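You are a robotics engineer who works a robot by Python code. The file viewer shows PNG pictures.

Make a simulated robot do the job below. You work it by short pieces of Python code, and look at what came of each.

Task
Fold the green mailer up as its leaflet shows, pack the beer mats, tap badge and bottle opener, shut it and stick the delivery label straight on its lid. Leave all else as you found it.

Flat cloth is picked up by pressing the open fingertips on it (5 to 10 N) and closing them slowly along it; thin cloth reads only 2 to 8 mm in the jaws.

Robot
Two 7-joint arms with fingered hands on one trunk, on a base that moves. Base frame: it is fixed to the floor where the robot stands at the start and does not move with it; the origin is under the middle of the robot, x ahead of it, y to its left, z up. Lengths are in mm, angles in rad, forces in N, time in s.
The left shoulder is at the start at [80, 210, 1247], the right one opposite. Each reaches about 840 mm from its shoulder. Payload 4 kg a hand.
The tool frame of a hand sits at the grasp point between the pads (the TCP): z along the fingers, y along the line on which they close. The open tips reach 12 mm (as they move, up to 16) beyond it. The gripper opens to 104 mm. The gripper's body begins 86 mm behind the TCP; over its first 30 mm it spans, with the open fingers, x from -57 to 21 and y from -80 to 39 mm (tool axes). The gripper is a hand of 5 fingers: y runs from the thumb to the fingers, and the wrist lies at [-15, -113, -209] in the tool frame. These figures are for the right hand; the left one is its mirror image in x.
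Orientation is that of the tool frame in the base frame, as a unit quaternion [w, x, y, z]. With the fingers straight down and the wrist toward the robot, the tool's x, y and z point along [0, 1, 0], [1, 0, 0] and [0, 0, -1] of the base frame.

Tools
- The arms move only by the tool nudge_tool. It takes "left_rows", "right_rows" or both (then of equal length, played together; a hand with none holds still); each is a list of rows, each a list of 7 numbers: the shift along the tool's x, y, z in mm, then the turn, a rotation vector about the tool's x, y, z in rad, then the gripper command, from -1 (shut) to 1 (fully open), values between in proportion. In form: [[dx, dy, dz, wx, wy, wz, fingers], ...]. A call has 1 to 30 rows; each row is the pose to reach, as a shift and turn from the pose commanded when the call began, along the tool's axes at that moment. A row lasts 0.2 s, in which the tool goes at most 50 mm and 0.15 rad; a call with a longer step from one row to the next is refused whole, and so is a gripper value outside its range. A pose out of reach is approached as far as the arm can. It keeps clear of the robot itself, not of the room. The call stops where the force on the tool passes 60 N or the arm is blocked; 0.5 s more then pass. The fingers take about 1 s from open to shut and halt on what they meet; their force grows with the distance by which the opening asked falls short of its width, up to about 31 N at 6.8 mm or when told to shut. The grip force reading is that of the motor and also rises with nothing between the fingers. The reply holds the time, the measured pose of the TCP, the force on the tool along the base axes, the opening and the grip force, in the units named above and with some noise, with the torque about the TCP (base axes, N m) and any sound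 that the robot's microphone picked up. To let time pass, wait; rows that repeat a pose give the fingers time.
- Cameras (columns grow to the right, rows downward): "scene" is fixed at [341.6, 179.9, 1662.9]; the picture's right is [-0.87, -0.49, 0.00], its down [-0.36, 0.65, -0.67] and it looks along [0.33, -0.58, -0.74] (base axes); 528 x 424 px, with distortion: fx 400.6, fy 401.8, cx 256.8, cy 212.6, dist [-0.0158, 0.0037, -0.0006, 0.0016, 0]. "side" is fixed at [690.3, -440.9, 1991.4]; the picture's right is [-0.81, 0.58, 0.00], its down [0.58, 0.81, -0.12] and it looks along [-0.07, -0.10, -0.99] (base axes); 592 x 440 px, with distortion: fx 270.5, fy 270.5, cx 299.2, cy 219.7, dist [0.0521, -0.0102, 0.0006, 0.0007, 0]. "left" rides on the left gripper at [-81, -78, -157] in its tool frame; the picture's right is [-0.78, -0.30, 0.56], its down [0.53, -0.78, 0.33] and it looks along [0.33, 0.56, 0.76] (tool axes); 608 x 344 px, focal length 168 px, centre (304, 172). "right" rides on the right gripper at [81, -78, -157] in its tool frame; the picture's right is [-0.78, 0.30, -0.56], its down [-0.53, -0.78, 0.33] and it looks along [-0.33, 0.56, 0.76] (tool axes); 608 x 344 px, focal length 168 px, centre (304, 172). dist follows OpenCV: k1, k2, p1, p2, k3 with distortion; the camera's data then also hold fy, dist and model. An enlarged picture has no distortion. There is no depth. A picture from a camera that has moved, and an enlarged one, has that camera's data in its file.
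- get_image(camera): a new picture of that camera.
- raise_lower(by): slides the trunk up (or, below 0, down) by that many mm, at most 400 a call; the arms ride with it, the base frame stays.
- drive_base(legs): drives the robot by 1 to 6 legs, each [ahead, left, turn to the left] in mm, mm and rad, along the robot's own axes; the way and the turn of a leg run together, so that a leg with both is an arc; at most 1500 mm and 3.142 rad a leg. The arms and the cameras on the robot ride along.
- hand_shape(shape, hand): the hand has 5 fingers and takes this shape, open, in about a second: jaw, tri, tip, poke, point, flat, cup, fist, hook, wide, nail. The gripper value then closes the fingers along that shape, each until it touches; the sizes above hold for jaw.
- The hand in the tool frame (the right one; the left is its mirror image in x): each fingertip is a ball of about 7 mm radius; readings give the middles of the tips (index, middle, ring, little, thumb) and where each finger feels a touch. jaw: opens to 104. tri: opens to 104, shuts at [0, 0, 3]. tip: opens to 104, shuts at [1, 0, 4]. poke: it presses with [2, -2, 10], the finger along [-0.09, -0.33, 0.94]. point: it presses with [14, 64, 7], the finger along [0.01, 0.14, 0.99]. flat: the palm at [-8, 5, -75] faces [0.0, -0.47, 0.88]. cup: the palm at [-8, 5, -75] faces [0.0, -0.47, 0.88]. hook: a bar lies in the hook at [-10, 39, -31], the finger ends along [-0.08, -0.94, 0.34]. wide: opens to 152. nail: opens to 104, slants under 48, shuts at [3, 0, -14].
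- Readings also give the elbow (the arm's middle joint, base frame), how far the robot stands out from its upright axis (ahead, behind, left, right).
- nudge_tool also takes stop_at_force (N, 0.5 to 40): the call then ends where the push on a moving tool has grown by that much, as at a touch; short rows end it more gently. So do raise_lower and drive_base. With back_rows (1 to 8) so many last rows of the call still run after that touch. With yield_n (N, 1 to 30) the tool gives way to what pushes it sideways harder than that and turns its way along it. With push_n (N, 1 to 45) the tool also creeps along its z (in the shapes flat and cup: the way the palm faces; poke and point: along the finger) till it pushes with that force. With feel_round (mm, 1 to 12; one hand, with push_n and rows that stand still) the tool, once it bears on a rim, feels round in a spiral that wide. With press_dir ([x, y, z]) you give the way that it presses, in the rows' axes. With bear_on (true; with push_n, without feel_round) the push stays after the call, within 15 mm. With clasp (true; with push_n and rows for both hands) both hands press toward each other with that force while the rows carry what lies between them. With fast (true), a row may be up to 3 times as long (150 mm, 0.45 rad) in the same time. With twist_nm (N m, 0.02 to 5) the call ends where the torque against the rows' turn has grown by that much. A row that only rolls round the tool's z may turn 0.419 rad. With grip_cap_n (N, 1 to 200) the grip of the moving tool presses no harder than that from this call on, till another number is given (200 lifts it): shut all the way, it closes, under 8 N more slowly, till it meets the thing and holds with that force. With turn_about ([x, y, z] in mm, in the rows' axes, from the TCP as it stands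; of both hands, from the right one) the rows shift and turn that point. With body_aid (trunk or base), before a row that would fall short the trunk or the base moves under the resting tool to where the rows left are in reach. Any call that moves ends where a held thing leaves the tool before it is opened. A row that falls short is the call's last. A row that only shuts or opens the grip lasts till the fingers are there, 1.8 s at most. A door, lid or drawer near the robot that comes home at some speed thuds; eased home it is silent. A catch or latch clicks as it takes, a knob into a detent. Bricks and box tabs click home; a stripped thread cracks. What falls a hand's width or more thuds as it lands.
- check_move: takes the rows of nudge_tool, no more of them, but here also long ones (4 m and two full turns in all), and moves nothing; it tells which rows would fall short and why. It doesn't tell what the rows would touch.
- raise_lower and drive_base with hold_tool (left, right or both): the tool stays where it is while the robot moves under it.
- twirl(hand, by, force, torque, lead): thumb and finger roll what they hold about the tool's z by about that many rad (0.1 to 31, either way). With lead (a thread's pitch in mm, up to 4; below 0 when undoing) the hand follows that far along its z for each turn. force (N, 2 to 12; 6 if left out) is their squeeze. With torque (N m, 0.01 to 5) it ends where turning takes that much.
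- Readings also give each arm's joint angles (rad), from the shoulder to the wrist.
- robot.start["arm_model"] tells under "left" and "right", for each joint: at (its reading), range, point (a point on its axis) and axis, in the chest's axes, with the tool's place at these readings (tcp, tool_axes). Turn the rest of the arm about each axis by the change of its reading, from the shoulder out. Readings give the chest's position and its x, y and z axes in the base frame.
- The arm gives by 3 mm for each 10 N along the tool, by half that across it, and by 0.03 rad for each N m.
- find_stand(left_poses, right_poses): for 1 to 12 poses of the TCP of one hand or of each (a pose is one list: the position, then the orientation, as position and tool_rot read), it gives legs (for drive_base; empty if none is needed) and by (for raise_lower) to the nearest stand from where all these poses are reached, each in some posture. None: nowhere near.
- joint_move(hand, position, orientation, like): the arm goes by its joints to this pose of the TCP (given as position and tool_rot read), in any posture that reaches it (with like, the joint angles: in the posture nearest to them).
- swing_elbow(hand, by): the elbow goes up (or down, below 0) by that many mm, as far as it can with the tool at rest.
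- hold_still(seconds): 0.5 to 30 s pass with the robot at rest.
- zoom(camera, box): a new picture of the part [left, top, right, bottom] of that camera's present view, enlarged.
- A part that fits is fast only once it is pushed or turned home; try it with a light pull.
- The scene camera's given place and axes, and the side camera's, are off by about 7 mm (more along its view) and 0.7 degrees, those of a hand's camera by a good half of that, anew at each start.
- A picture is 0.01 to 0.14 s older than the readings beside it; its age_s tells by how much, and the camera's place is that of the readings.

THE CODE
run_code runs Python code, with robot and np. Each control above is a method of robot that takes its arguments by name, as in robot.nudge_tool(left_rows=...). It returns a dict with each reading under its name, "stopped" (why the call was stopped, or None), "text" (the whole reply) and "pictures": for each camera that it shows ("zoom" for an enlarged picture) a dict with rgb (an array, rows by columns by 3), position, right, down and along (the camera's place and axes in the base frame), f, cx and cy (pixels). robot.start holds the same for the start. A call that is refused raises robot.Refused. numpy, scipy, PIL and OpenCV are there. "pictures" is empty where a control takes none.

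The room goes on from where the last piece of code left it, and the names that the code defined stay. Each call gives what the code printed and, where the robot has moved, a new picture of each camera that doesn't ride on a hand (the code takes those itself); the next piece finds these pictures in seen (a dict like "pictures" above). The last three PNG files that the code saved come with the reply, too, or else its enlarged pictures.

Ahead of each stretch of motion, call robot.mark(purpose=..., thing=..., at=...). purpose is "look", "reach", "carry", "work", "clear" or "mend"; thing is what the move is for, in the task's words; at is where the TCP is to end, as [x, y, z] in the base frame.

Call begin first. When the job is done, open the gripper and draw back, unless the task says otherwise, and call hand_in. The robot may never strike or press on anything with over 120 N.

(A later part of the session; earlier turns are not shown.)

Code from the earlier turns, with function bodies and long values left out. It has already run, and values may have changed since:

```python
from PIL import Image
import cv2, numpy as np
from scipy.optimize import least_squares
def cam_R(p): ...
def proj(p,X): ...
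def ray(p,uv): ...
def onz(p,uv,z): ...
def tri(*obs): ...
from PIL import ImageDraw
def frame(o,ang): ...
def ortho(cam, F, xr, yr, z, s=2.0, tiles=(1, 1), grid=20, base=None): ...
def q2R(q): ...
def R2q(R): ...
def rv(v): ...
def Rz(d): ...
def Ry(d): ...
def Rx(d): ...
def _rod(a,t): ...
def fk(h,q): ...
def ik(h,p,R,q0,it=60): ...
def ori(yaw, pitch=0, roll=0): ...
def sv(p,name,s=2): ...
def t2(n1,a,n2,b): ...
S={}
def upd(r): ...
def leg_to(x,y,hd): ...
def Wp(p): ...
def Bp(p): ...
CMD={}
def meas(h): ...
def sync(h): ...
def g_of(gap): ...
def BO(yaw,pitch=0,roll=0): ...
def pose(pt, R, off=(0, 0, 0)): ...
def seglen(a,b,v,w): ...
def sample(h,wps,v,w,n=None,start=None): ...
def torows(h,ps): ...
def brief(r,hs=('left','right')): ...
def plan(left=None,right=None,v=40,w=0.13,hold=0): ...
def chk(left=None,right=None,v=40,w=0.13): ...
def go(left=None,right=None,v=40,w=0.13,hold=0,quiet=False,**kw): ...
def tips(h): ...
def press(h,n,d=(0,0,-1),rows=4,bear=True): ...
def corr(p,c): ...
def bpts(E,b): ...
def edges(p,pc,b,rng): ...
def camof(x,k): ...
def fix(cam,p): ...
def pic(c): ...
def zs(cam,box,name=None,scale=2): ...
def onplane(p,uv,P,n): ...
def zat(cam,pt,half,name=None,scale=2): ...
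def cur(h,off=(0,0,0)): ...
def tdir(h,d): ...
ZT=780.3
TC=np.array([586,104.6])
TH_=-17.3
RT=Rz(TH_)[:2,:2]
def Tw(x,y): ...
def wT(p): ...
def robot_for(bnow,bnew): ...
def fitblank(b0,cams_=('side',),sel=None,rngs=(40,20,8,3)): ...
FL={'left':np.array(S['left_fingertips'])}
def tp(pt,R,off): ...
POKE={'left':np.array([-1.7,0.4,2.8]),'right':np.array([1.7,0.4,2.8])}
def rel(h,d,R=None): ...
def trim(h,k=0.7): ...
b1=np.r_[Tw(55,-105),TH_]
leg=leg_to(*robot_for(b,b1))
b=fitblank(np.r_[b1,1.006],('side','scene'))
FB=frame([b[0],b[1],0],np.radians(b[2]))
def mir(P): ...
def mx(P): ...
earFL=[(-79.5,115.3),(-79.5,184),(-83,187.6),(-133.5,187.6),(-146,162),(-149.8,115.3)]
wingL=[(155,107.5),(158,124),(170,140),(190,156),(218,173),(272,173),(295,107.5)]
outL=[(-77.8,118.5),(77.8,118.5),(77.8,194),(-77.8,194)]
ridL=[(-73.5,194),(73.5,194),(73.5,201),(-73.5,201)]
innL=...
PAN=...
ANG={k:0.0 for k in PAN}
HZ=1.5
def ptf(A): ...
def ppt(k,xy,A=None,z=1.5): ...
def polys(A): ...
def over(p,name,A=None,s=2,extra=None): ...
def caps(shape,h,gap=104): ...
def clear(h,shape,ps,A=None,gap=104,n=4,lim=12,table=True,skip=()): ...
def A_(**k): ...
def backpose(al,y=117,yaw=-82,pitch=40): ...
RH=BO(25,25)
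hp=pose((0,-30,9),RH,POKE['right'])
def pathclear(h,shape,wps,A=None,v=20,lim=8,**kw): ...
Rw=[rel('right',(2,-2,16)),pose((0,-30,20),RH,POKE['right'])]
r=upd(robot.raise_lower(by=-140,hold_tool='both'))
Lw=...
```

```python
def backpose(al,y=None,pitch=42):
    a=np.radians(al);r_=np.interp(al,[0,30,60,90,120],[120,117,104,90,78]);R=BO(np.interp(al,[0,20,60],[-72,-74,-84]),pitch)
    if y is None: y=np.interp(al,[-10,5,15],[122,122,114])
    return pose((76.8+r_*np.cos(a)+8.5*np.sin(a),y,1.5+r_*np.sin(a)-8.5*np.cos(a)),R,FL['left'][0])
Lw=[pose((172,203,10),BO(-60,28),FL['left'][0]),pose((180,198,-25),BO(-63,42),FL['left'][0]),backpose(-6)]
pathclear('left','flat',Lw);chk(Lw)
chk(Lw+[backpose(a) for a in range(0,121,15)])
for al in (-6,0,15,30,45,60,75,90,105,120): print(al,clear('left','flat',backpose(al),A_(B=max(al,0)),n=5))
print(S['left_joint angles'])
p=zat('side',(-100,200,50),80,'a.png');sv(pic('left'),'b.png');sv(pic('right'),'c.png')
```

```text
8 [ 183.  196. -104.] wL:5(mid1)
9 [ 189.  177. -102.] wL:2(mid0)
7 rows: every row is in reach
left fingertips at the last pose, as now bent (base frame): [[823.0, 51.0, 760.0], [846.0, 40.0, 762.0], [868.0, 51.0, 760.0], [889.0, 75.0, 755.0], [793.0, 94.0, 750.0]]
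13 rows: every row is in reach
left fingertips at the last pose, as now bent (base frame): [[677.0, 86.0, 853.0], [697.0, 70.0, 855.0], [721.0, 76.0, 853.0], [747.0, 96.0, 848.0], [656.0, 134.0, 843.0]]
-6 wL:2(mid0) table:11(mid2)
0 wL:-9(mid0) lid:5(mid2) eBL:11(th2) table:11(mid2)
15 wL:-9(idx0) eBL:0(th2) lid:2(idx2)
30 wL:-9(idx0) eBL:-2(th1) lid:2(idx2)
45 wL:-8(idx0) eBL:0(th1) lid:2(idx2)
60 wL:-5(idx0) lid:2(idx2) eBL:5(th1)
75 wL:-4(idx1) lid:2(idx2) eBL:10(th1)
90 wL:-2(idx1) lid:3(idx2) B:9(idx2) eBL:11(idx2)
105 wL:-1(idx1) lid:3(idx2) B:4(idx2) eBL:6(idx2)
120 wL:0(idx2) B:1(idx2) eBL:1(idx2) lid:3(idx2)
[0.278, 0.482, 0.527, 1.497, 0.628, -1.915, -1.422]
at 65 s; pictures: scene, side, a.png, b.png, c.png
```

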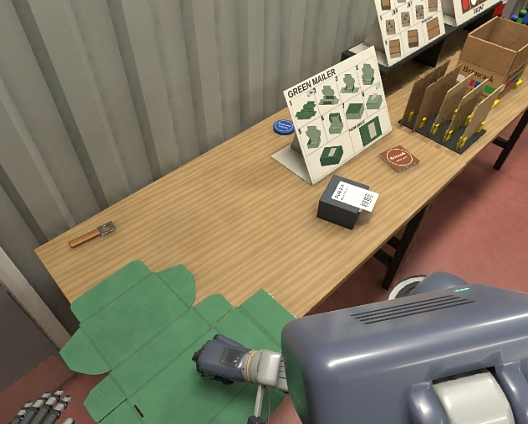

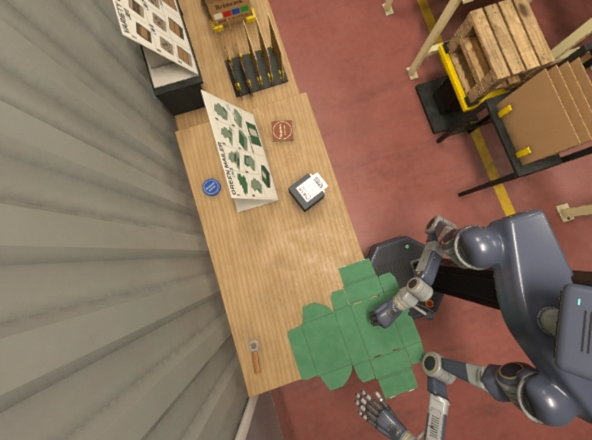

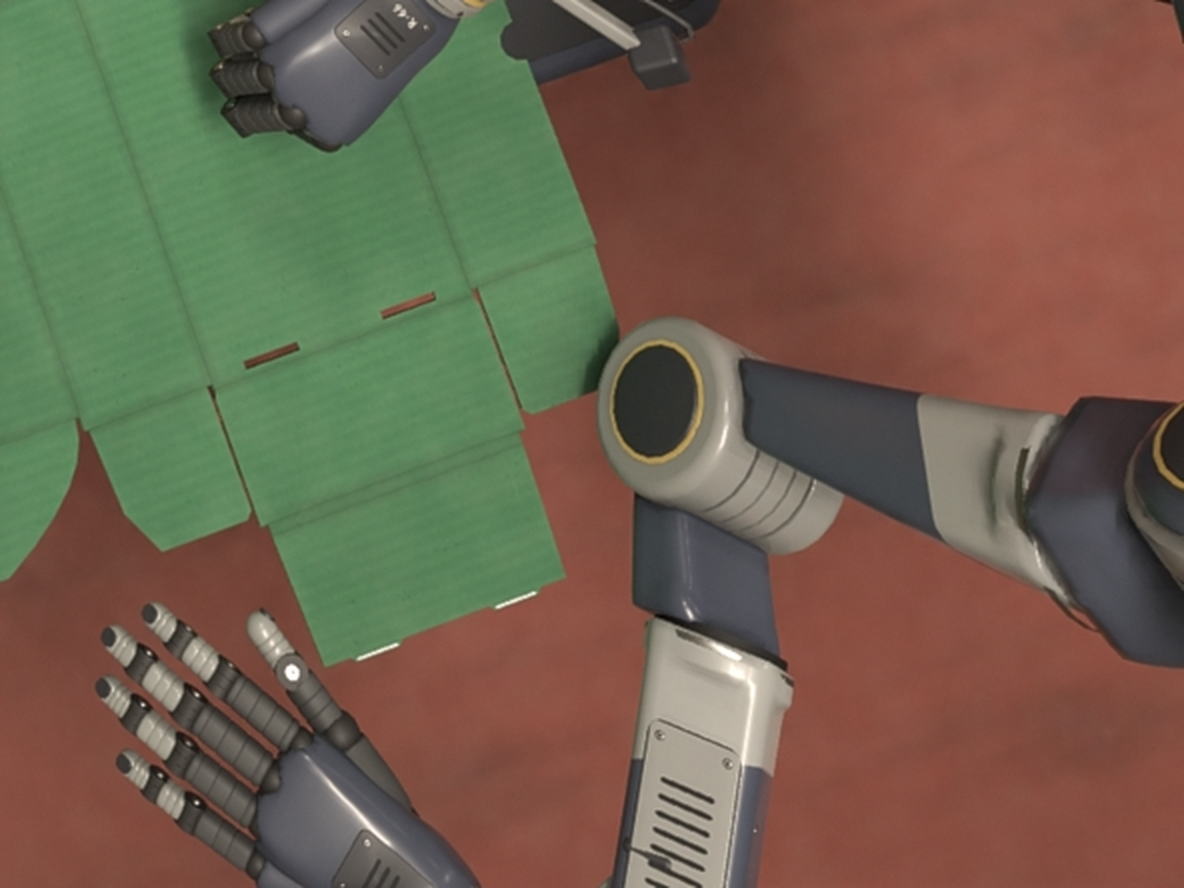

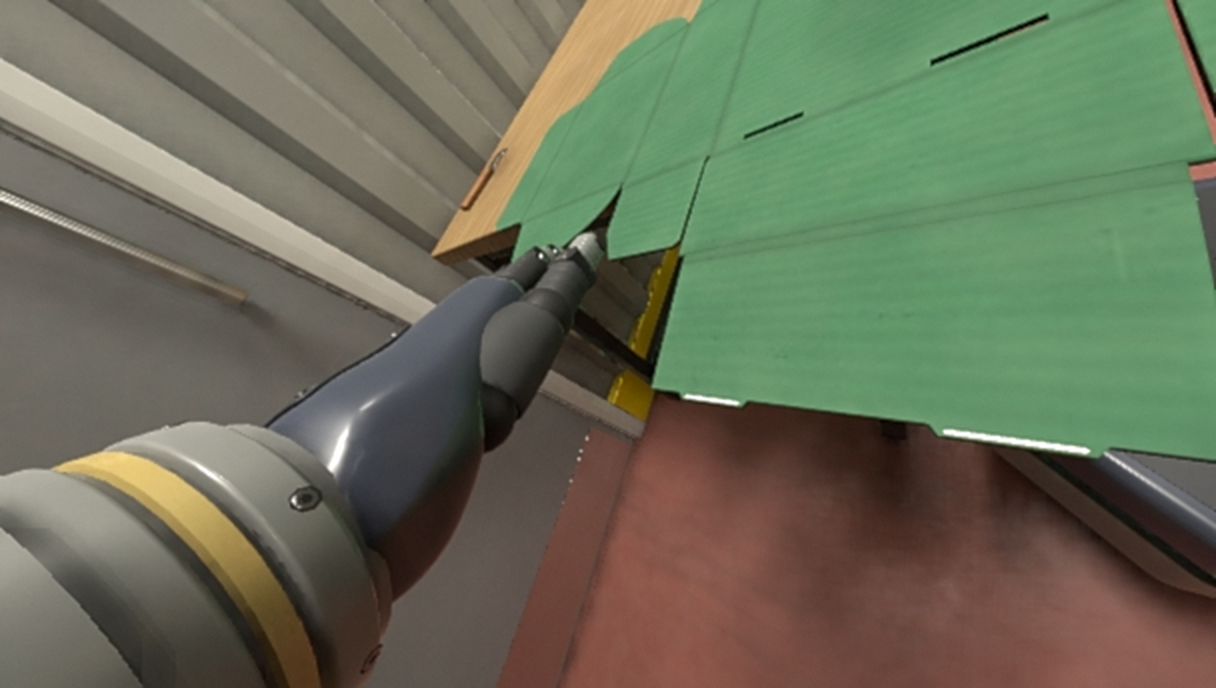

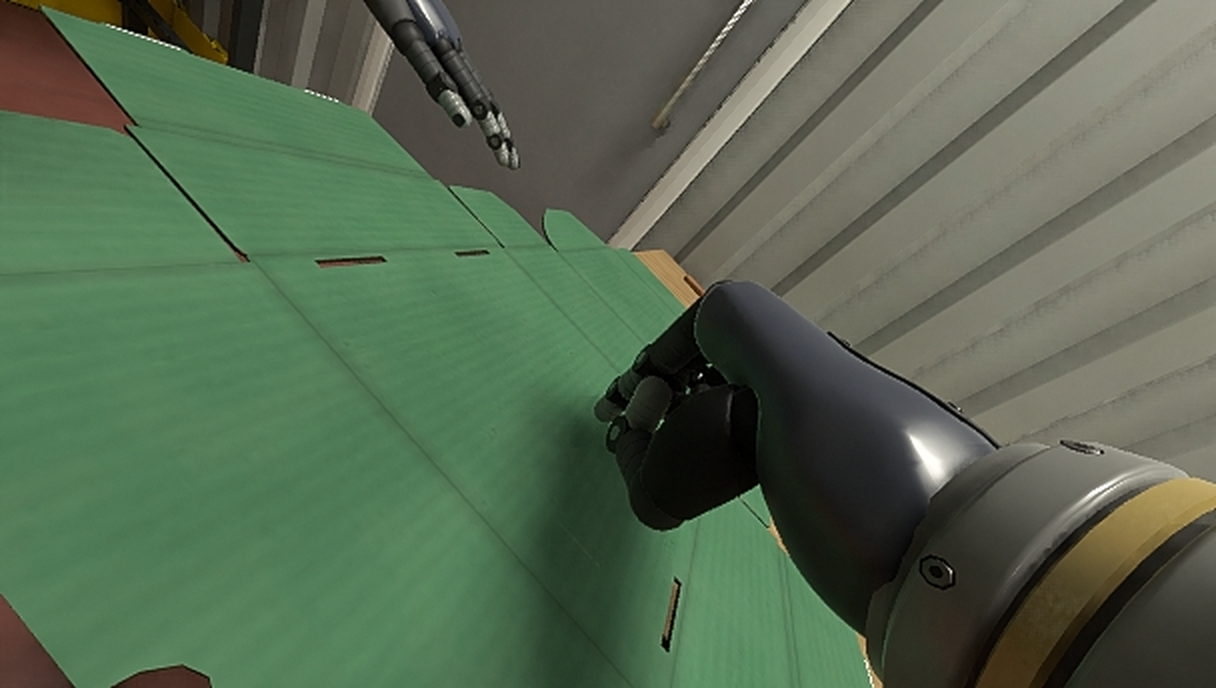

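```python
robot.mark(purpose='reach',thing='green mailer',at=hp[0].tolist())
r=go(right=[pose((0,-30,4),RH,POKE['right'])],v=5,stop_at_force=3,quiet=True)
r=press('right',16)
robot.mark(purpose='reach',thing='green mailer back wall',at=backpose(-6)[0].tolist())
r=upd(robot.swing_elbow(hand='left',by=100));brief(r);print(S['left_joint angles'],tips('right')[0])
```

```text
right B [  1.2 -30.1  10.6] err [ 0.6  1.6 -0.6] rot err 0.016 F [-2.1 -2.5 15.9] gap 0.0 gf 0.0 elb [-396. -300.   57.]
  > left_mean force: [0.0, -0.05, 0.1]
  > right_mean force: [-1.82, -1.11, 10.8]
  > right_still pressing with: 16
  > right_touch: [[4.1, 2.9, 10.0], -, -, -, -]
  > right joints allow a turn about the tool's z of: [1.396, -1.92]
left B [102.7 282.8 -12.8] err [-1.7 -1.1 -1. ] rot err 0.003 F [-0.  -1.  -0.6] gap 96.2 gf 0.1 elb [-275.  424.  158.]
right B [ -0.5 -30.2   9.7] err [-3.  -0.9  3.6] rot err 0.017 F [-5.1 -4.4 16.8] gap 0.0 gf 0.0 elb [-399. -300.   58.]
  > right_still pressing with: 16
  > right_touch: [[3.7, 3.1, 8.7], -, -, -, -]
[1.475, 0.955, -1.491, 1.492, 1.648, -1.117, -1.07] [  1.03 -26.97   7.16]
at 70 s; pictures: scene, side
```

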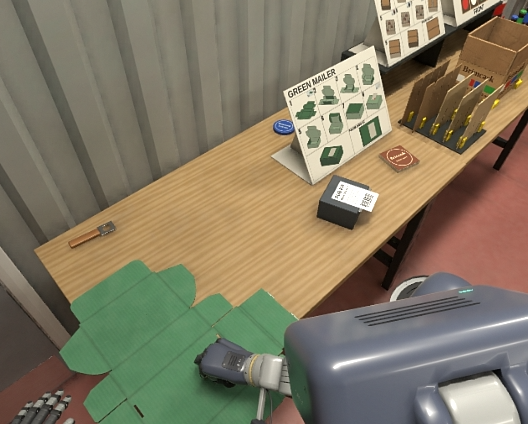

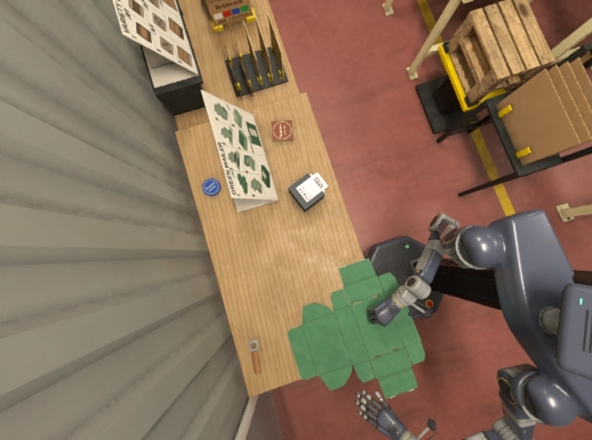

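```python
Lw=[pose((172,205,10),BO(-60,28),FL['left'][0]),pose((180,200,-28),BO(-63,42),FL['left'][0]),pose((190,160,-28),BO(-68,42),FL['left'][0]),backpose(-7)]
r=go(Lw,v=30)
print(tips('left'))
robot.mark(purpose='work',thing='green mailer back wall',at=backpose(115)[0].tolist())
if not r['stopped'] and np.linalg.norm(meas('left')[0]-backpose(-7)[0])<6:
    r=go([backpose(a) for a in range(0,36,5)],v=10,hold=2)
    print(tips('left'))
over(pic('left'),'a.png',A_(B=35));over(pic('right'),'b.png',A_(B=35));over(zs('scene',[0,210,270,424]),'c.png',A_(B=35))
```

```text
left B [ 187.4  172.5 -105.8] err [-1.6 -4.9 -1.5] rot err 0.005 F [0.9 0.3 0. ] gap 96.2 gf 0.1 elb [-122.  323.  116.]
  > right_still pressing with: 16
  > right_touch: [[2.9, 6.8, 10.0], -, -, -, -]
  > left joints allow a turn about the tool's z of: [0.175, -1.222]
[[193.55 117.11 -23.06]
 [218.93 112.99 -20.72]
 [236.26 130.32 -22.84]
 [250.05 159.66 -28.54]
 [151.99 149.46 -32.72]]
left B [174.2 168.1 -24.1] err [-1.3 -1.7 -1.8] rot err 0.004 F [ 1.8  1.3 -3.8] gap 96.2 gf 0.1 elb [-148.  361.  129.]
  > left_mean force: [0.95, 0.54, -4.44]
  > left_touch: [[-16.1, 73.5, -58.8], -, -, -, [-47.9, 62.5, -47.4]]
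  > right_mean force: [0.36, -0.54, 16.56]
  > right_still pressing with: 16
  > right_touch: [[2.7, 5.6, 9.7], -, -, -, -]
  > left joints allow a turn about the tool's z of: [1.047, -1.222]
[[174.18 112.47  58.76]
 [198.8  105.89  62.24]
 [218.08 120.96  59.04]
 [234.98 148.62  53.3 ]
 [137.74 150.02  49.91]]
at 75 s; pictures: scene, side, a.png, b.png, c.png
```

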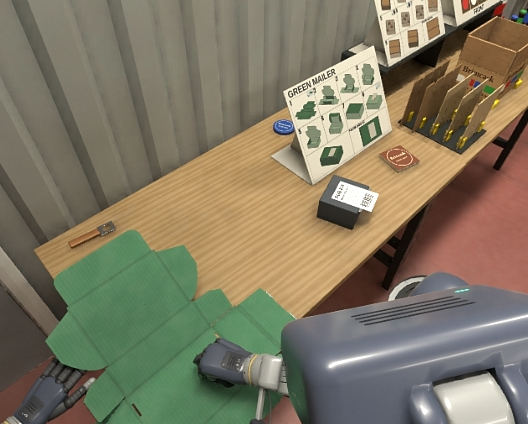

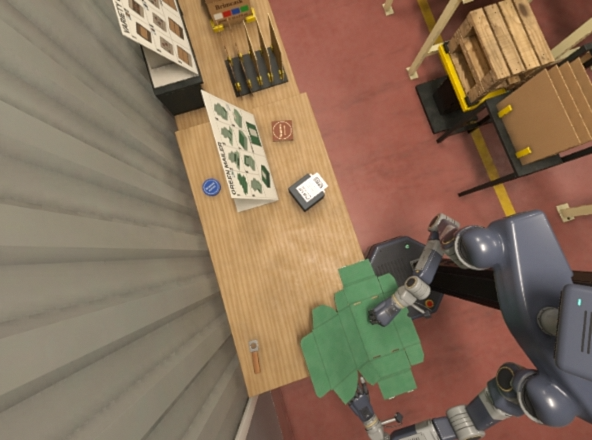

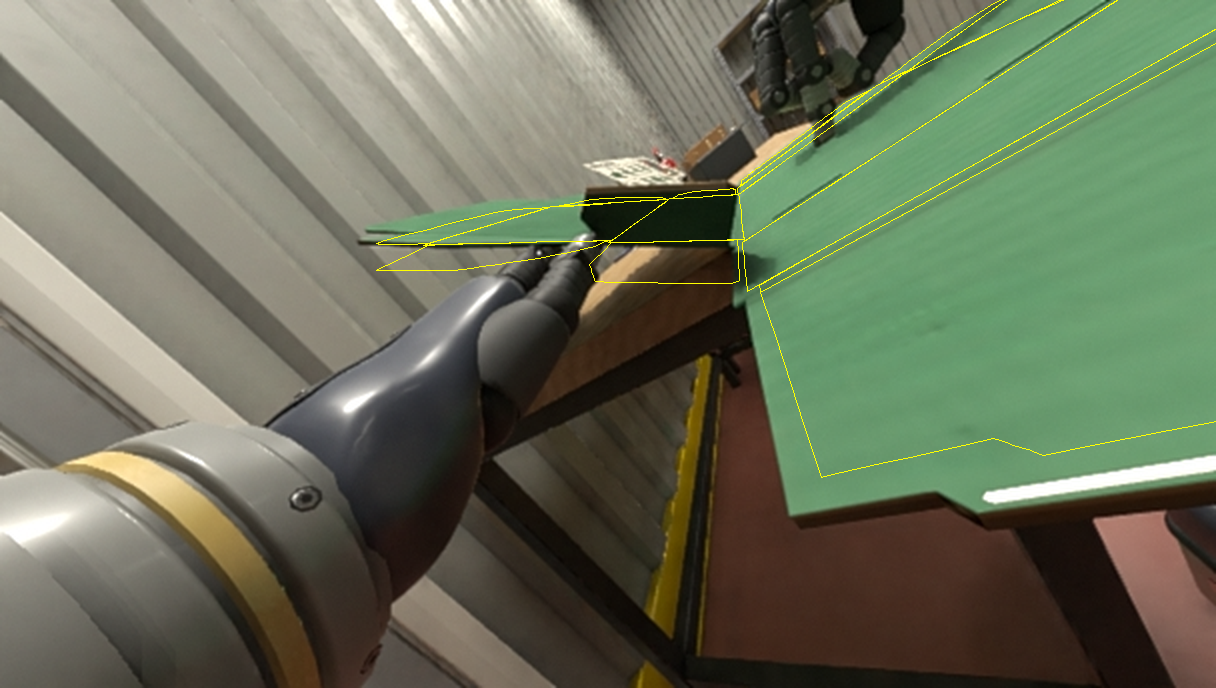

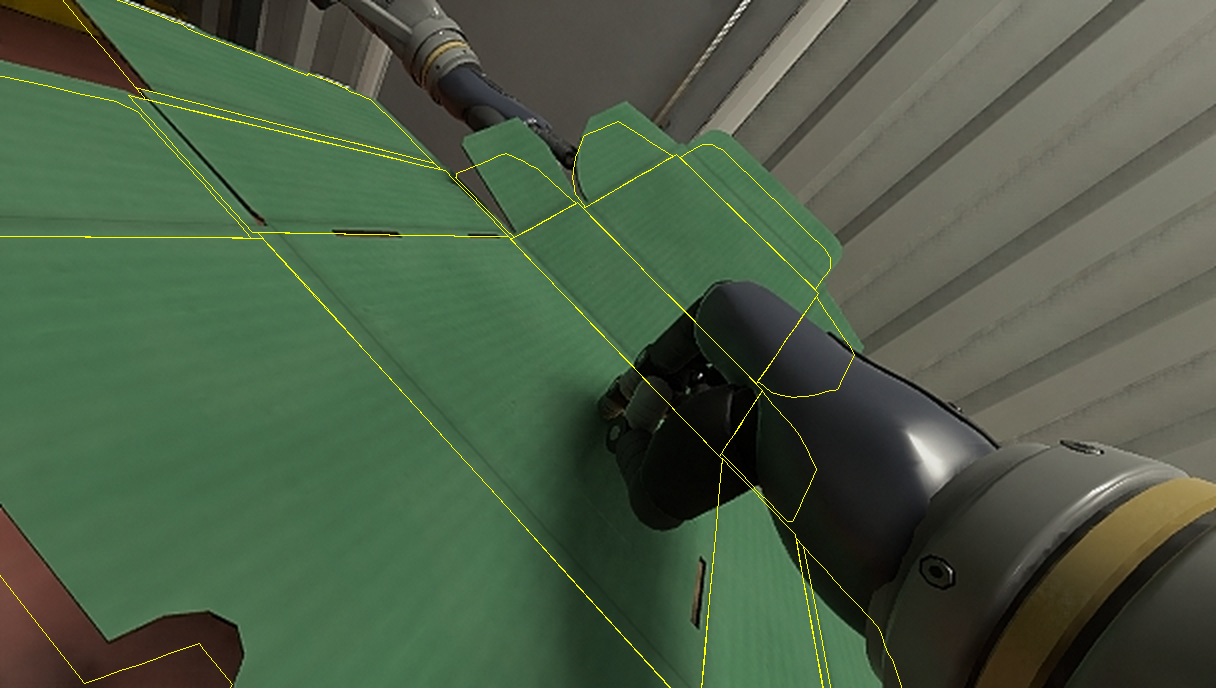

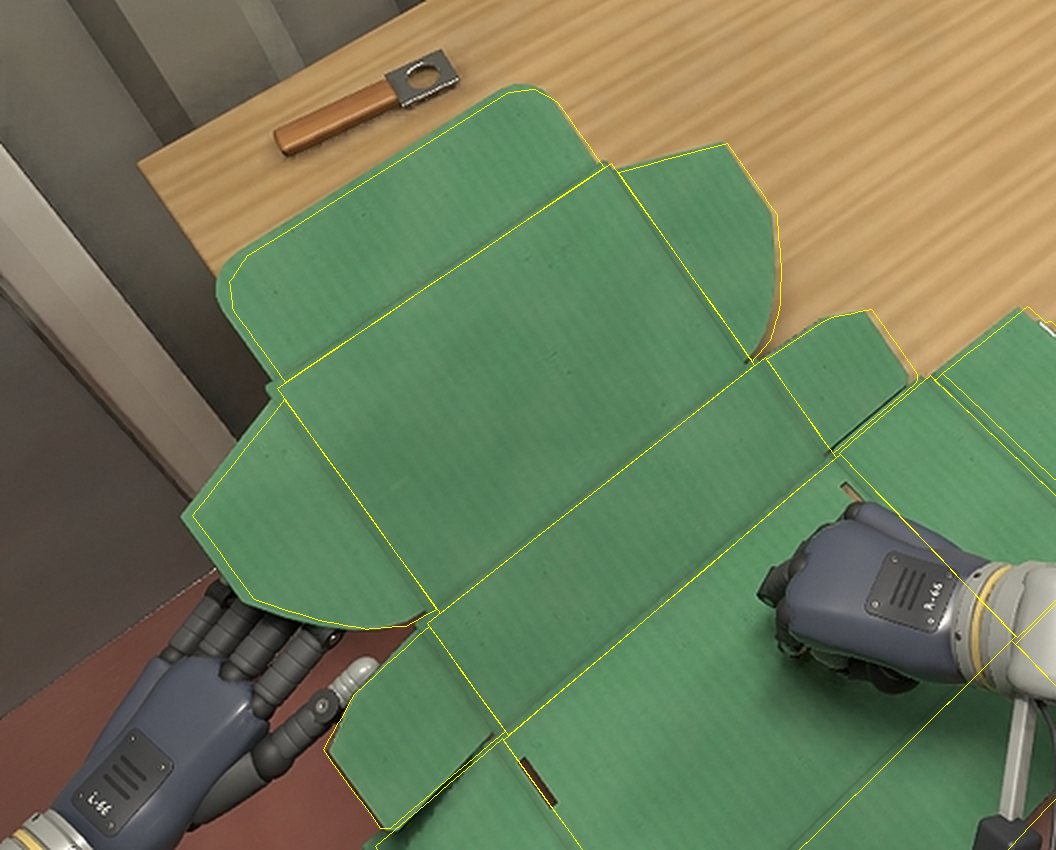

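```python
r=press('right',24,rows=3)
def backpose(al,y=113,pitch=42):
    a=np.radians(al);r_=np.interp(al,[30,45,60,90,120],[118,118,110,92,78]);R=BO(np.interp(al,[0,20,50,80],[-72,-74,-84,-88]),np.interp(al,[35,70],[42,34]))
    return pose((78+r_*np.cos(a)+8.5*np.sin(a),y,1.5+r_*np.sin(a)-8.5*np.cos(a)),R,FL['left'][0])
chk([backpose(a) for a in range(40,126,5)])
r=go([backpose(a) for a in range(40,91,5)],v=12,hold=2)
print(tips('left'),tips('right')[0])
over(pic('left'),'a.png',A_(B=90));over(pic('right'),'b.png',A_(B=90));over(zs('scene',[0,210,270,424]),'c.png',A_(B=90))
```

```text
right B [  1.2 -29.7   8.8] err [-1.2 -0.4  2.7] rot err 0.034 F [-1.3 -1.5 23.6] gap 0.0 gf 0.0 elb [-399. -301.   54.]
  > left_mean force: [1.86, 0.57, -2.67]
  > left_touch: [[-15.8, 97.1, -29.5], -, -, -, [-47.9, 64.4, -47.3]]
  > right_mean force: [-0.94, -1.19, 21.78]
  > right_still pressing with: 24
  > right_touch: [[3.5, 4.2, 9.3], -, -, -, -]
  > right joints allow a turn about the tool's z of: [1.396, -1.92]
5 rows: every row is in reach
left fingertips at the last pose, as now bent (base frame): [[672.0, 86.0, 848.0], [691.0, 69.0, 852.0], [714.0, 74.0, 850.0], [742.0, 92.0, 848.0], [655.0, 137.0, 847.0]]
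left B [ 95.7 179.2  18.6] err [-0.1  0.3 -0.5] rot err 0.005 F [2.4 0.5 1.2] gap 0.4 gf 0.1 elb [-198.  390.  138.]
  > left_mean force: [2.17, -0.31, 1.49]
  > left_touch: [[-18.4, 95.5, -24.1], -, -, -, -]
  > right_mean force: [-1.49, -1.07, 23.21]
  > right_still pressing with: 24
  > right_touch: [[3.0, 5.5, 9.5], -, -, -, -]
  > left joints allow a turn about the tool's z of: [1.571, -4.189]
[[ 85.47 113.29  92.08]
 [110.02 102.39  94.86]
 [131.56 114.3   93.13]
 [152.9  139.24  90.65]
 [ 56.16 156.    89.27]] [  4.71 -25.44   6.95]
at 79 s; pictures: scene, side, a.png, b.png, c.png
```

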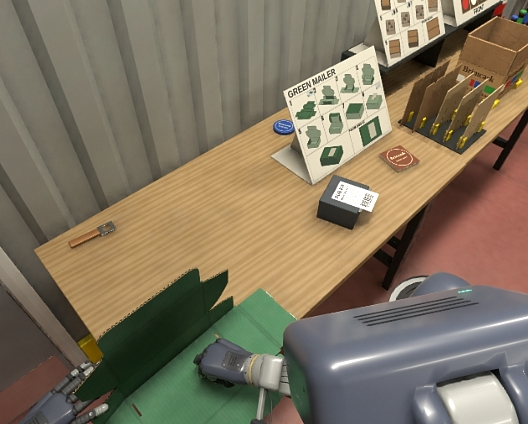

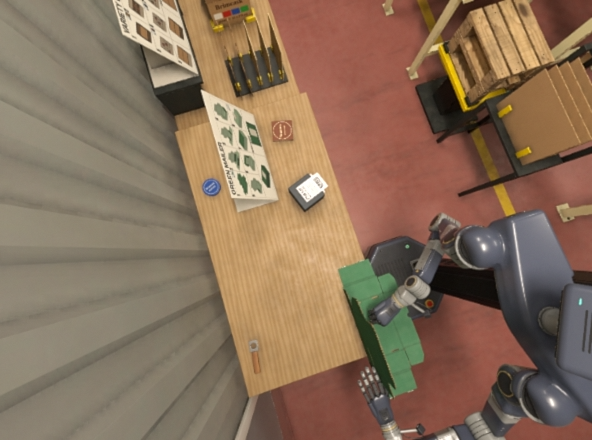

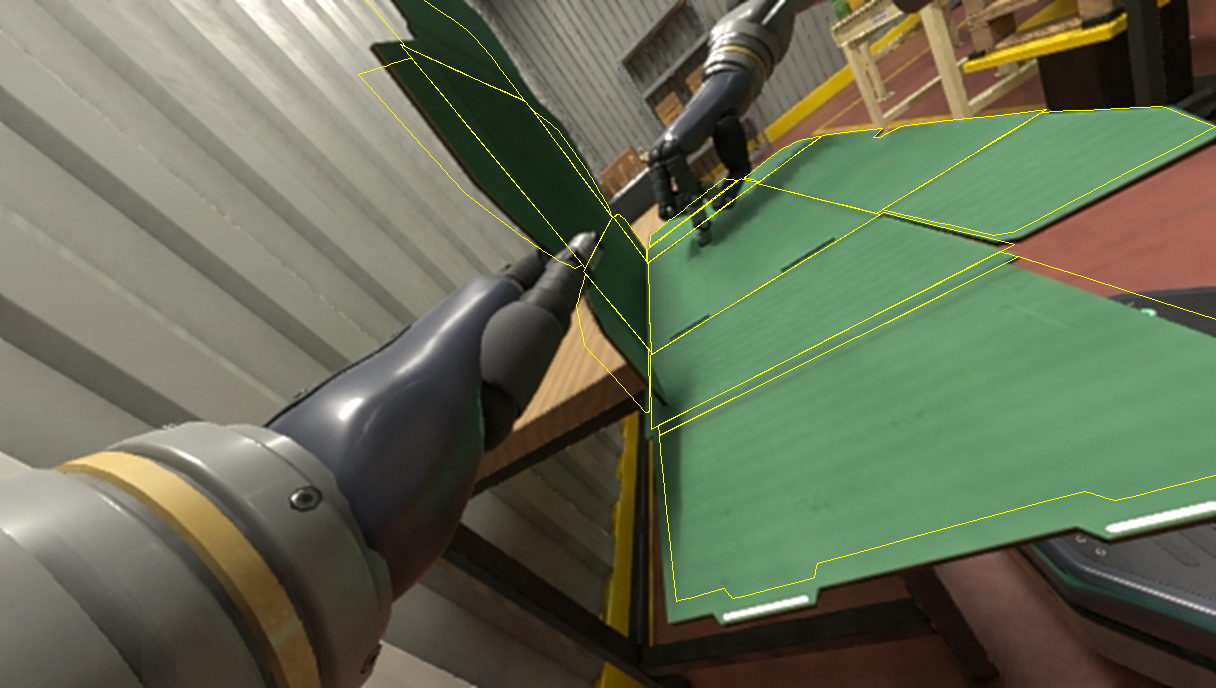

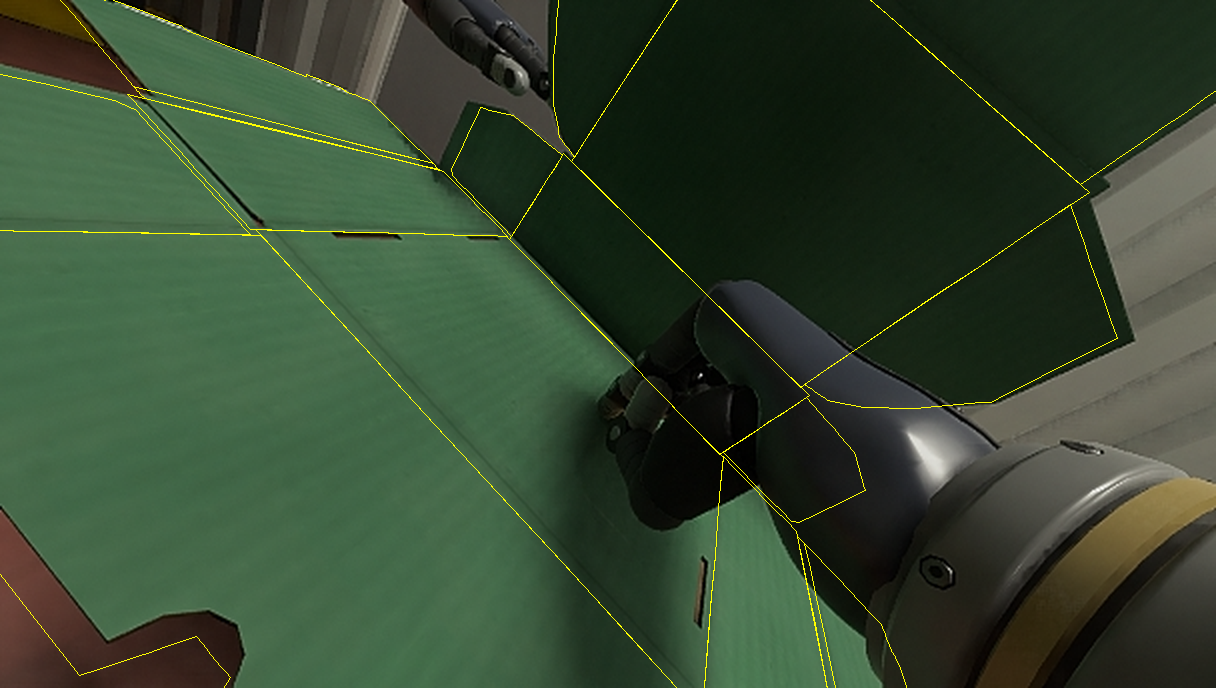

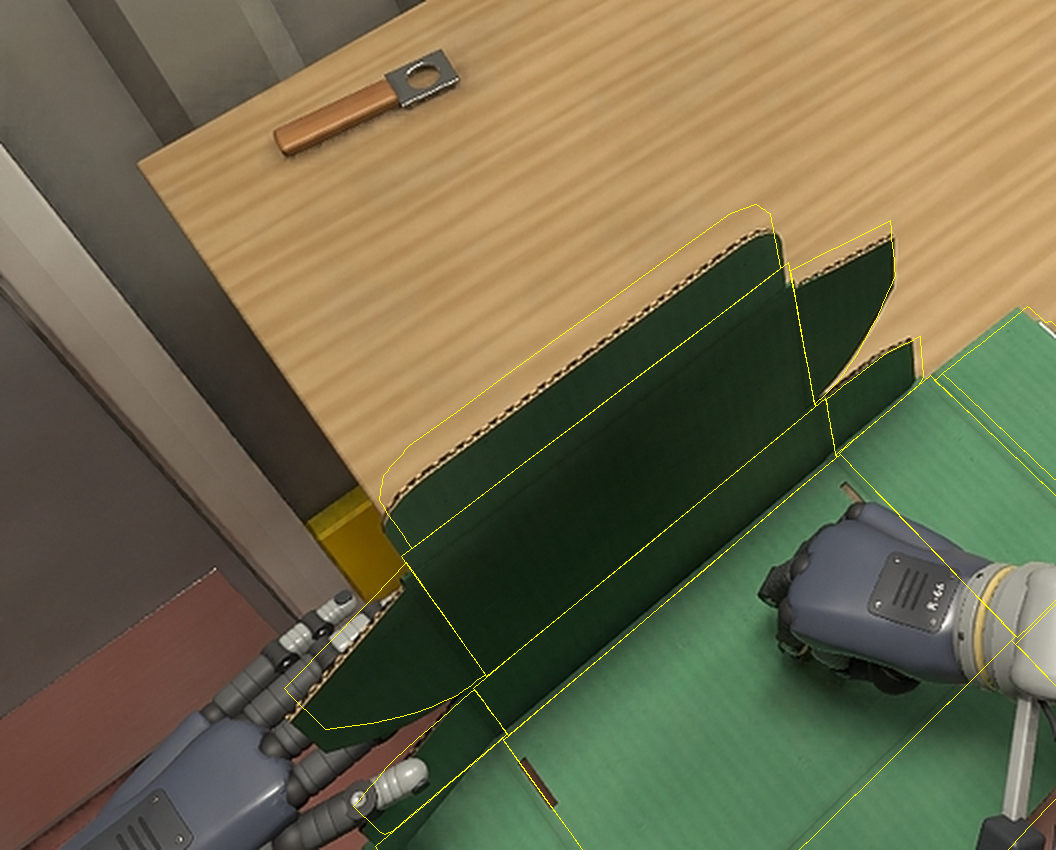

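```python
print(clear('right','poke',meas('right'),A_(B=110,lid=3),skip=('base',),table=False,lim=40))
r=go([backpose(a) for a in range(95,111,5)],v=10,hold=2)
print(tips('left')[0])
over(zs('scene',[0,210,270,424]),'a.png',A_(B=110,lid=3))
r=go([backpose(a) for a in (100,90,80)],v=15,hold=1)
p=zs('scene',[0,210,270,424]);over(p,'b.png',A_(B=92));psc=p
pl=pic('left');over(pl,'c.png',A_(B=92))
```

```text
B:24(ring0) lid:24(ring0) F:28(th0) wR:35(palm)
left B [ 65.5 179.1   7.3] err [-1.5  0.2 -0.4] rot err 0.006 F [1.3 0.7 2.3] gap 0.4 gf 0.0 elb [-229.  390.  122.]
  > left_mean force: [1.32, 0.43, 3.12]
  > left_touch: [[-16.9, 95.7, -22.9], -, -, -, -]
  > right_mean force: [-0.8, -1.25, 22.91]
  > right_still pressing with: 24
  > right_touch: [[2.8, 5.5, 9.9], -, -, -, -]
  > left joints allow a turn about the tool's z of: [1.745, -4.014]
[ 56.4  112.25  82.45]
left B [112.7 178.8  21.4] err [ 0.  -0.1 -0.8] rot err 0.002 F [ 1.   0.1 -0.4] gap 0.4 gf 0.1 elb [-180.  392.  142.]
  > left_touch: [[-19.2, 68.2, -54.0], -, -, -, -]
  > right_still pressing with: 24
  > right_touch: [[2.9, 4.9, 10.2], -, -, -, -]
  > left joints allow a turn about the tool's z of: [1.571, -4.189]
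at 82 s; pictures: scene, side, a.png, b.png, c.png
```

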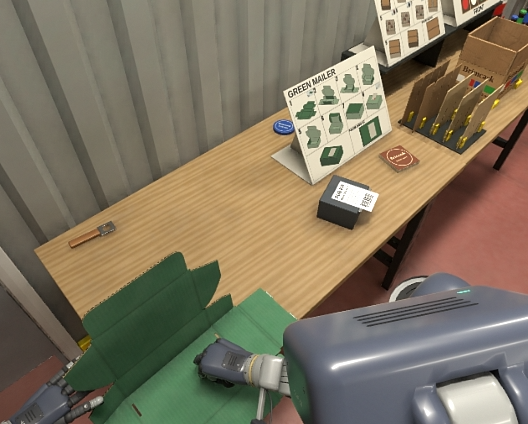

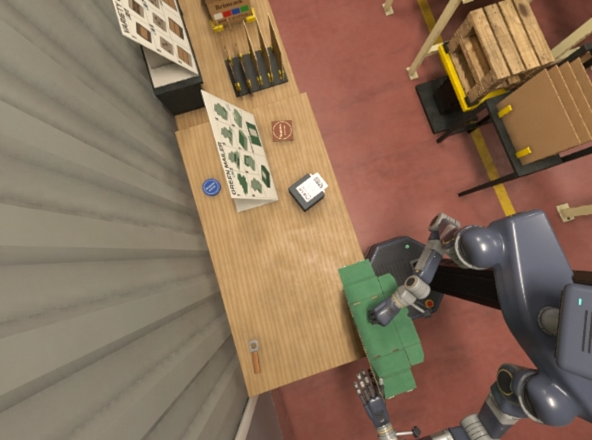

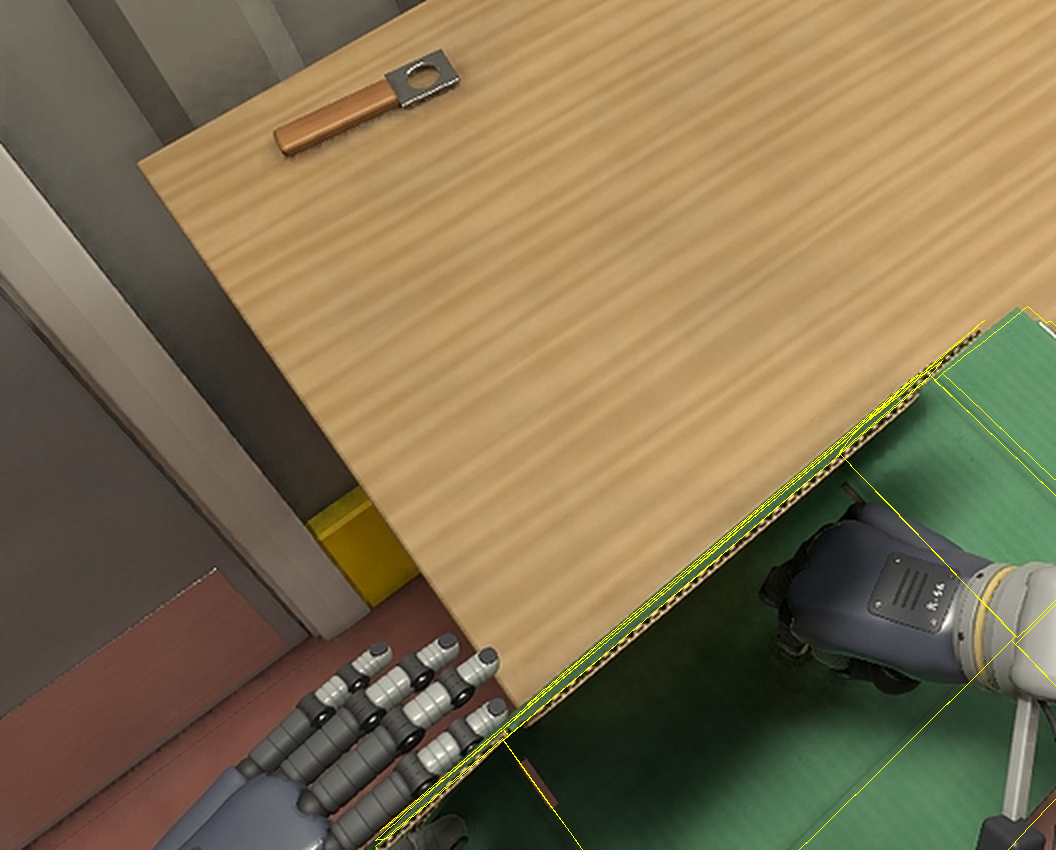

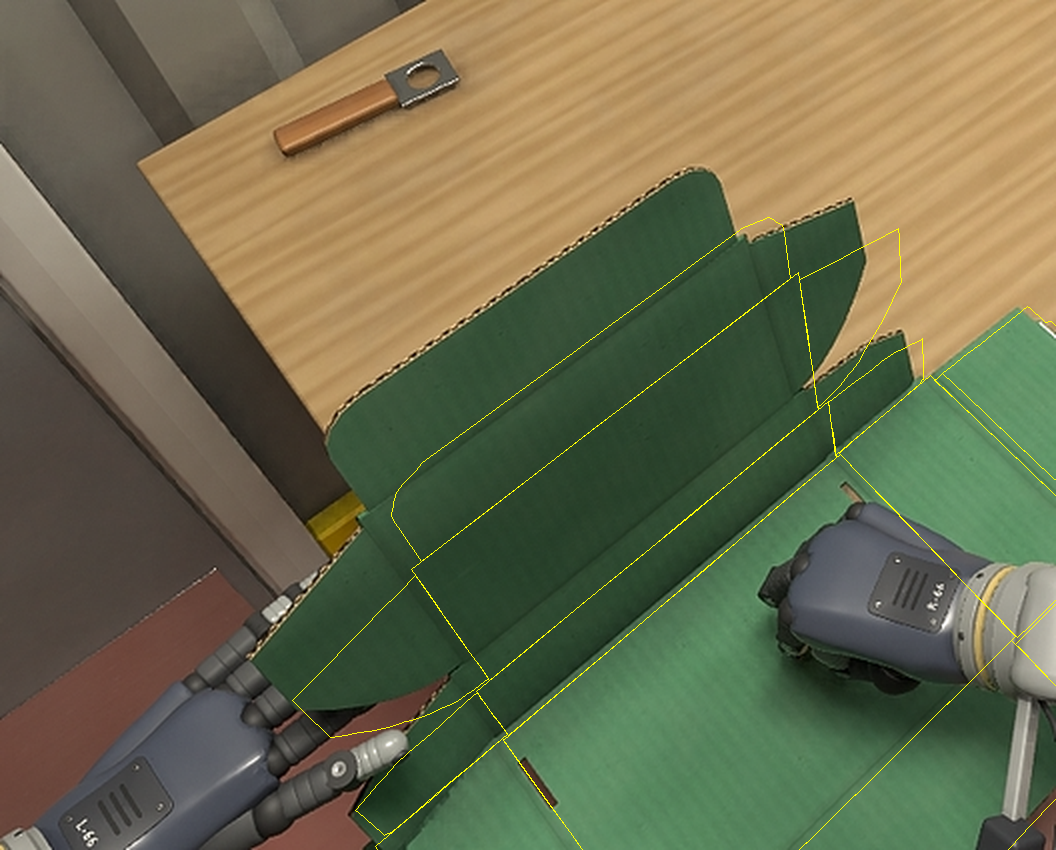

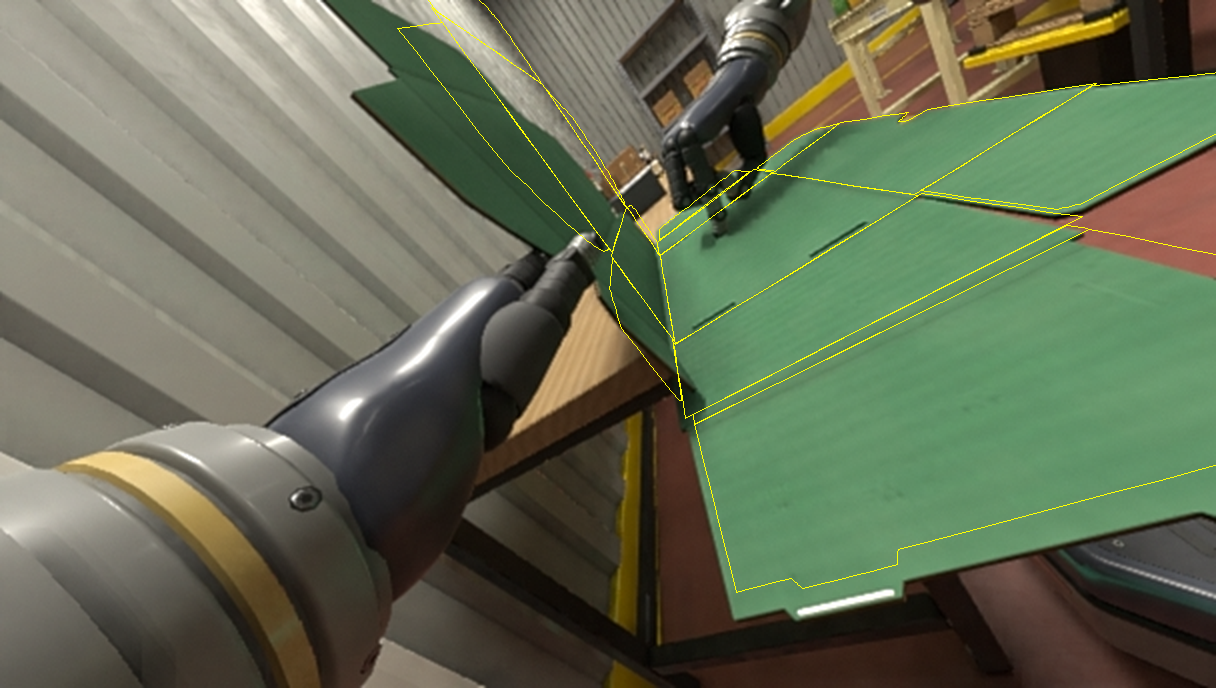

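```python
def fitang(obs,names,A0=None,pose_=False):
    A0=dict(A0 or ANG);o0=FB[0].copy();a0=np.arctan2(FB[1][1,0],FB[1][0,0])
    def f(y):
        A={**A0,**dict(zip(names,y))};d=y[len(names):] if pose_ else np.zeros(3)
        out=[]
        for p,k,xy,uv in obs:
            q=Rz(d[2])@ppt(k,xy,A)+[d[0],d[1],0];W=Wp(q);dep=(W-p['position'])@cam_R(p)[2]
            out+=list((proj(p,W)[0]-(np.array(uv)+.5)/2+.5)*dep/p['f'])
        return np.r_[out,(y[:len(names)]-[A0[n] for n in names])/100]
    s=least_squares(f,np.r_[[A0[n] for n in names],np.zeros(3 if pose_ else 0)],loss='soft_l1')
    print(dict(zip(names,s.x.round(1))),s.x[len(names):].round(1),'res mm',s.fun[:-len(names) or None].round(1))
    return {**A0,**dict(zip(names,s.x))},s.x[len(names):]
def moveframe(d):
    global FB
    o=Wp([d[0],d[1],0]);FB=frame([o[0],o[1],0],np.arctan2(FB[1][1,0],FB[1][0,0])+np.radians(d[2]))
A,d=fitang([(psc,'lid',(302,107.5),(360,513)),(psc,'lid',(302,-107.5),(745,236)),(psc,'wR',(272,-173),(853,200)),(psc,'wL',(272,173),(252,663)),(psc,'eBR',(134,-187.6),(902,331)),(psc,'lid',(152,-107.5),(803,391)),(psc,'oR',(77.8,-194),(929,374)),(psc,'iR',(70.5,-274),(1019,308)),(psc,'base',(56,111),(521,760)),(pl,'eFL',(-83,187.6),(1058,215))],['B','lid','wL','wR','eBR'],A_(B=80),True)
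moveframe(d)
r=go([backpose(a) for a in (72,64)],v=15,hold=1)
psc=zs('scene',[0,210,270,424]);over(psc,'b.png',A_(B=72))
RH=BO(20,40)
for al in (125,135,145): print(al,clear('right','poke',pose((-30,-30,9),RH,POKE['right']),A_(B=al,lid=4),skip=('base',),table=False,lim=40))
```

```text
{'B': np.float64(87.2), 'lid': np.float64(-5.2), 'wL': np.float64(6.4), 'wR': np.float64(-0.5), 'eBR': np.float64(-3.2)} [ 5.7  5.  -0.5] res mm [-0.7  1.   0.5 -0.9  0.4 -0.5  1.  -0.8  0.5 -0.6 -1.8  6.3 -5.3  1.2  0.2 -0.5  0.9 -2.   4.9  1.9]
left B [140.3 177.   19.3] err [ 0.5 -0.4  0.7] rot err 0.004 F [0.  0.3 0.8] gap 0.4 gf 0.1 elb [-156.  379.  157.]
  > right_still pressing with: 24
  > right_touch: [[2.2, 4.9, 9.7], -, -, -, -]
  > left joints allow a turn about the tool's z of: [1.396, -4.363]
125 F:8(th1) lid:35(palm)
135 F:8(th1) lid:8(palm) wR:19(palm) B:37(mid0)
145 lid:-16(palm) wR:4(palm) F:8(th1) tuck:16(flange)
at 83 s; pictures: scene, side, b.png
```

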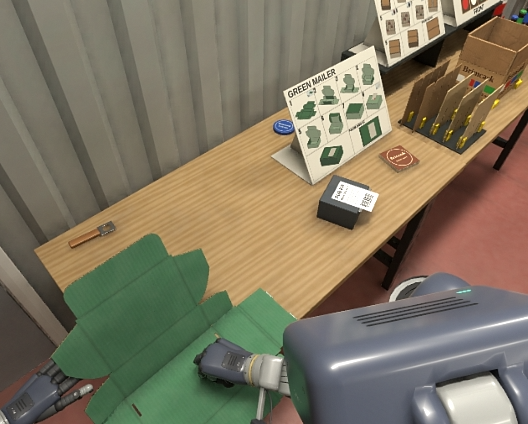

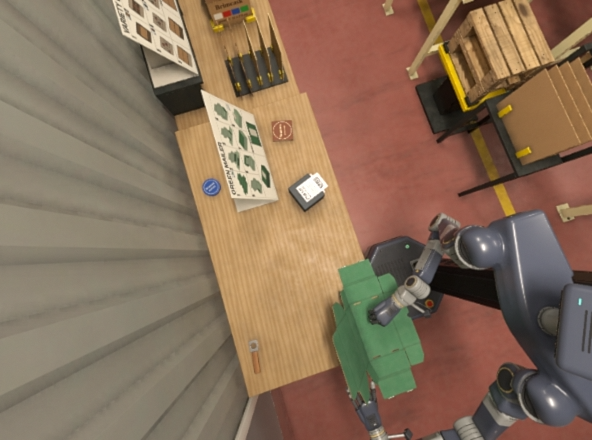

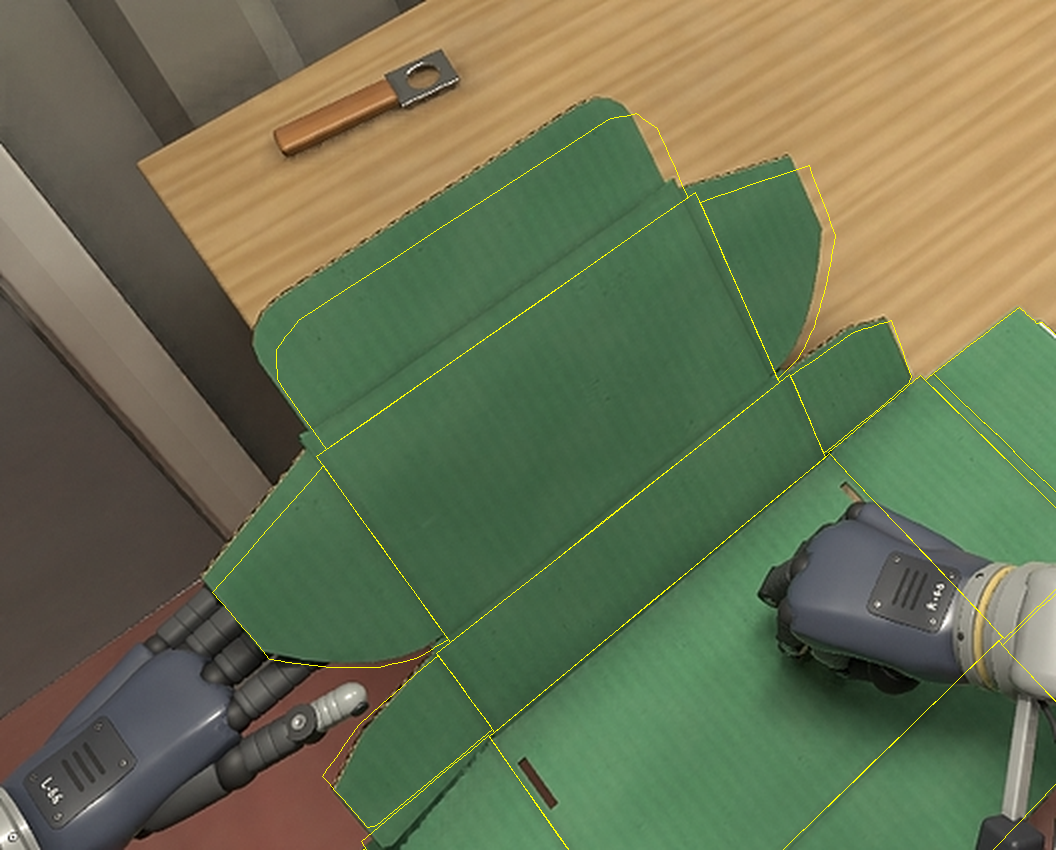

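```python
ANG['B']=70;ANG['lid']=-2;ANG['wL']=6;ANG['eBL']=10
bb=fitblank(np.r_[FB[0][:2],np.degrees(np.arctan2(FB[1][1,0],FB[1][0,0])),1.006],('side',),sel=lambda q:q[0]<75,rngs=(10,5,3))
FB=frame([bb[0],bb[1],0],np.radians(bb[2]));b=bb;print(wT(b))
print(tips('right')[0])
for yaw,y in ((20,-20),(30,-10),(40,0)):
    RH=BO(yaw,39)
    print(yaw,[clear('right','poke',pose((-34,y,9),RH,POKE['right']),A_(B=al,lid=4),skip=('base',),table=False,lim=30) for al in (135,140)])
    chk(right=[rel('right',(0,0,15)),pose((-34,y,18),RH,POKE['right']),pose((-34,y,5),RH,POKE['right'])])
```

```text
fit [606.92  -5.24 -16.5    1.01] [54] 0.5
[ 52.63 -98.65]
[  1.04 -31.81   6.2 ]
20 ['F:7(th1) lid:9(palm) wR:27(palm)', 'lid:-5(palm) F:7(th1) wR:19(palm)']
3 rows: every row is in reach
right fingertips at the last pose, as now bent (base frame): [[569.0, -16.0, 777.0], [532.0, -30.0, 812.0], [526.0, -46.0, 816.0], [521.0, -60.0, 821.0], [536.0, -15.0, 808.0]]
30 ['lid:6(ring0) F:9(th1) wR:28(palm)', 'lid:-8(palm) F:9(th1) wR:21(palm) tuck:29(flange)']
3 rows: every row is in reach
right fingertips at the last pose, as now bent (base frame): [[572.0, -6.0, 777.0], [538.0, -26.0, 812.0], [534.0, -43.0, 816.0], [532.0, -57.0, 821.0], [539.0, -10.0, 808.0]]
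40 ['lid:-1(lit0) F:10(th1) wR:29(palm)', 'lid:-13(palm) F:10(th1) wR:20(palm) tuck:22(flange)']
4 rows: every row is in reach
right fingertips at the last pose, as now bent (base frame): [[574.0, 4.0, 777.0], [544.0, -21.0, 812.0], [544.0, -39.0, 816.0], [544.0, -53.0, 821.0], [543.0, -6.0, 808.0]]
at 83 s; pictures: scene, side, 257_zoom.png
```

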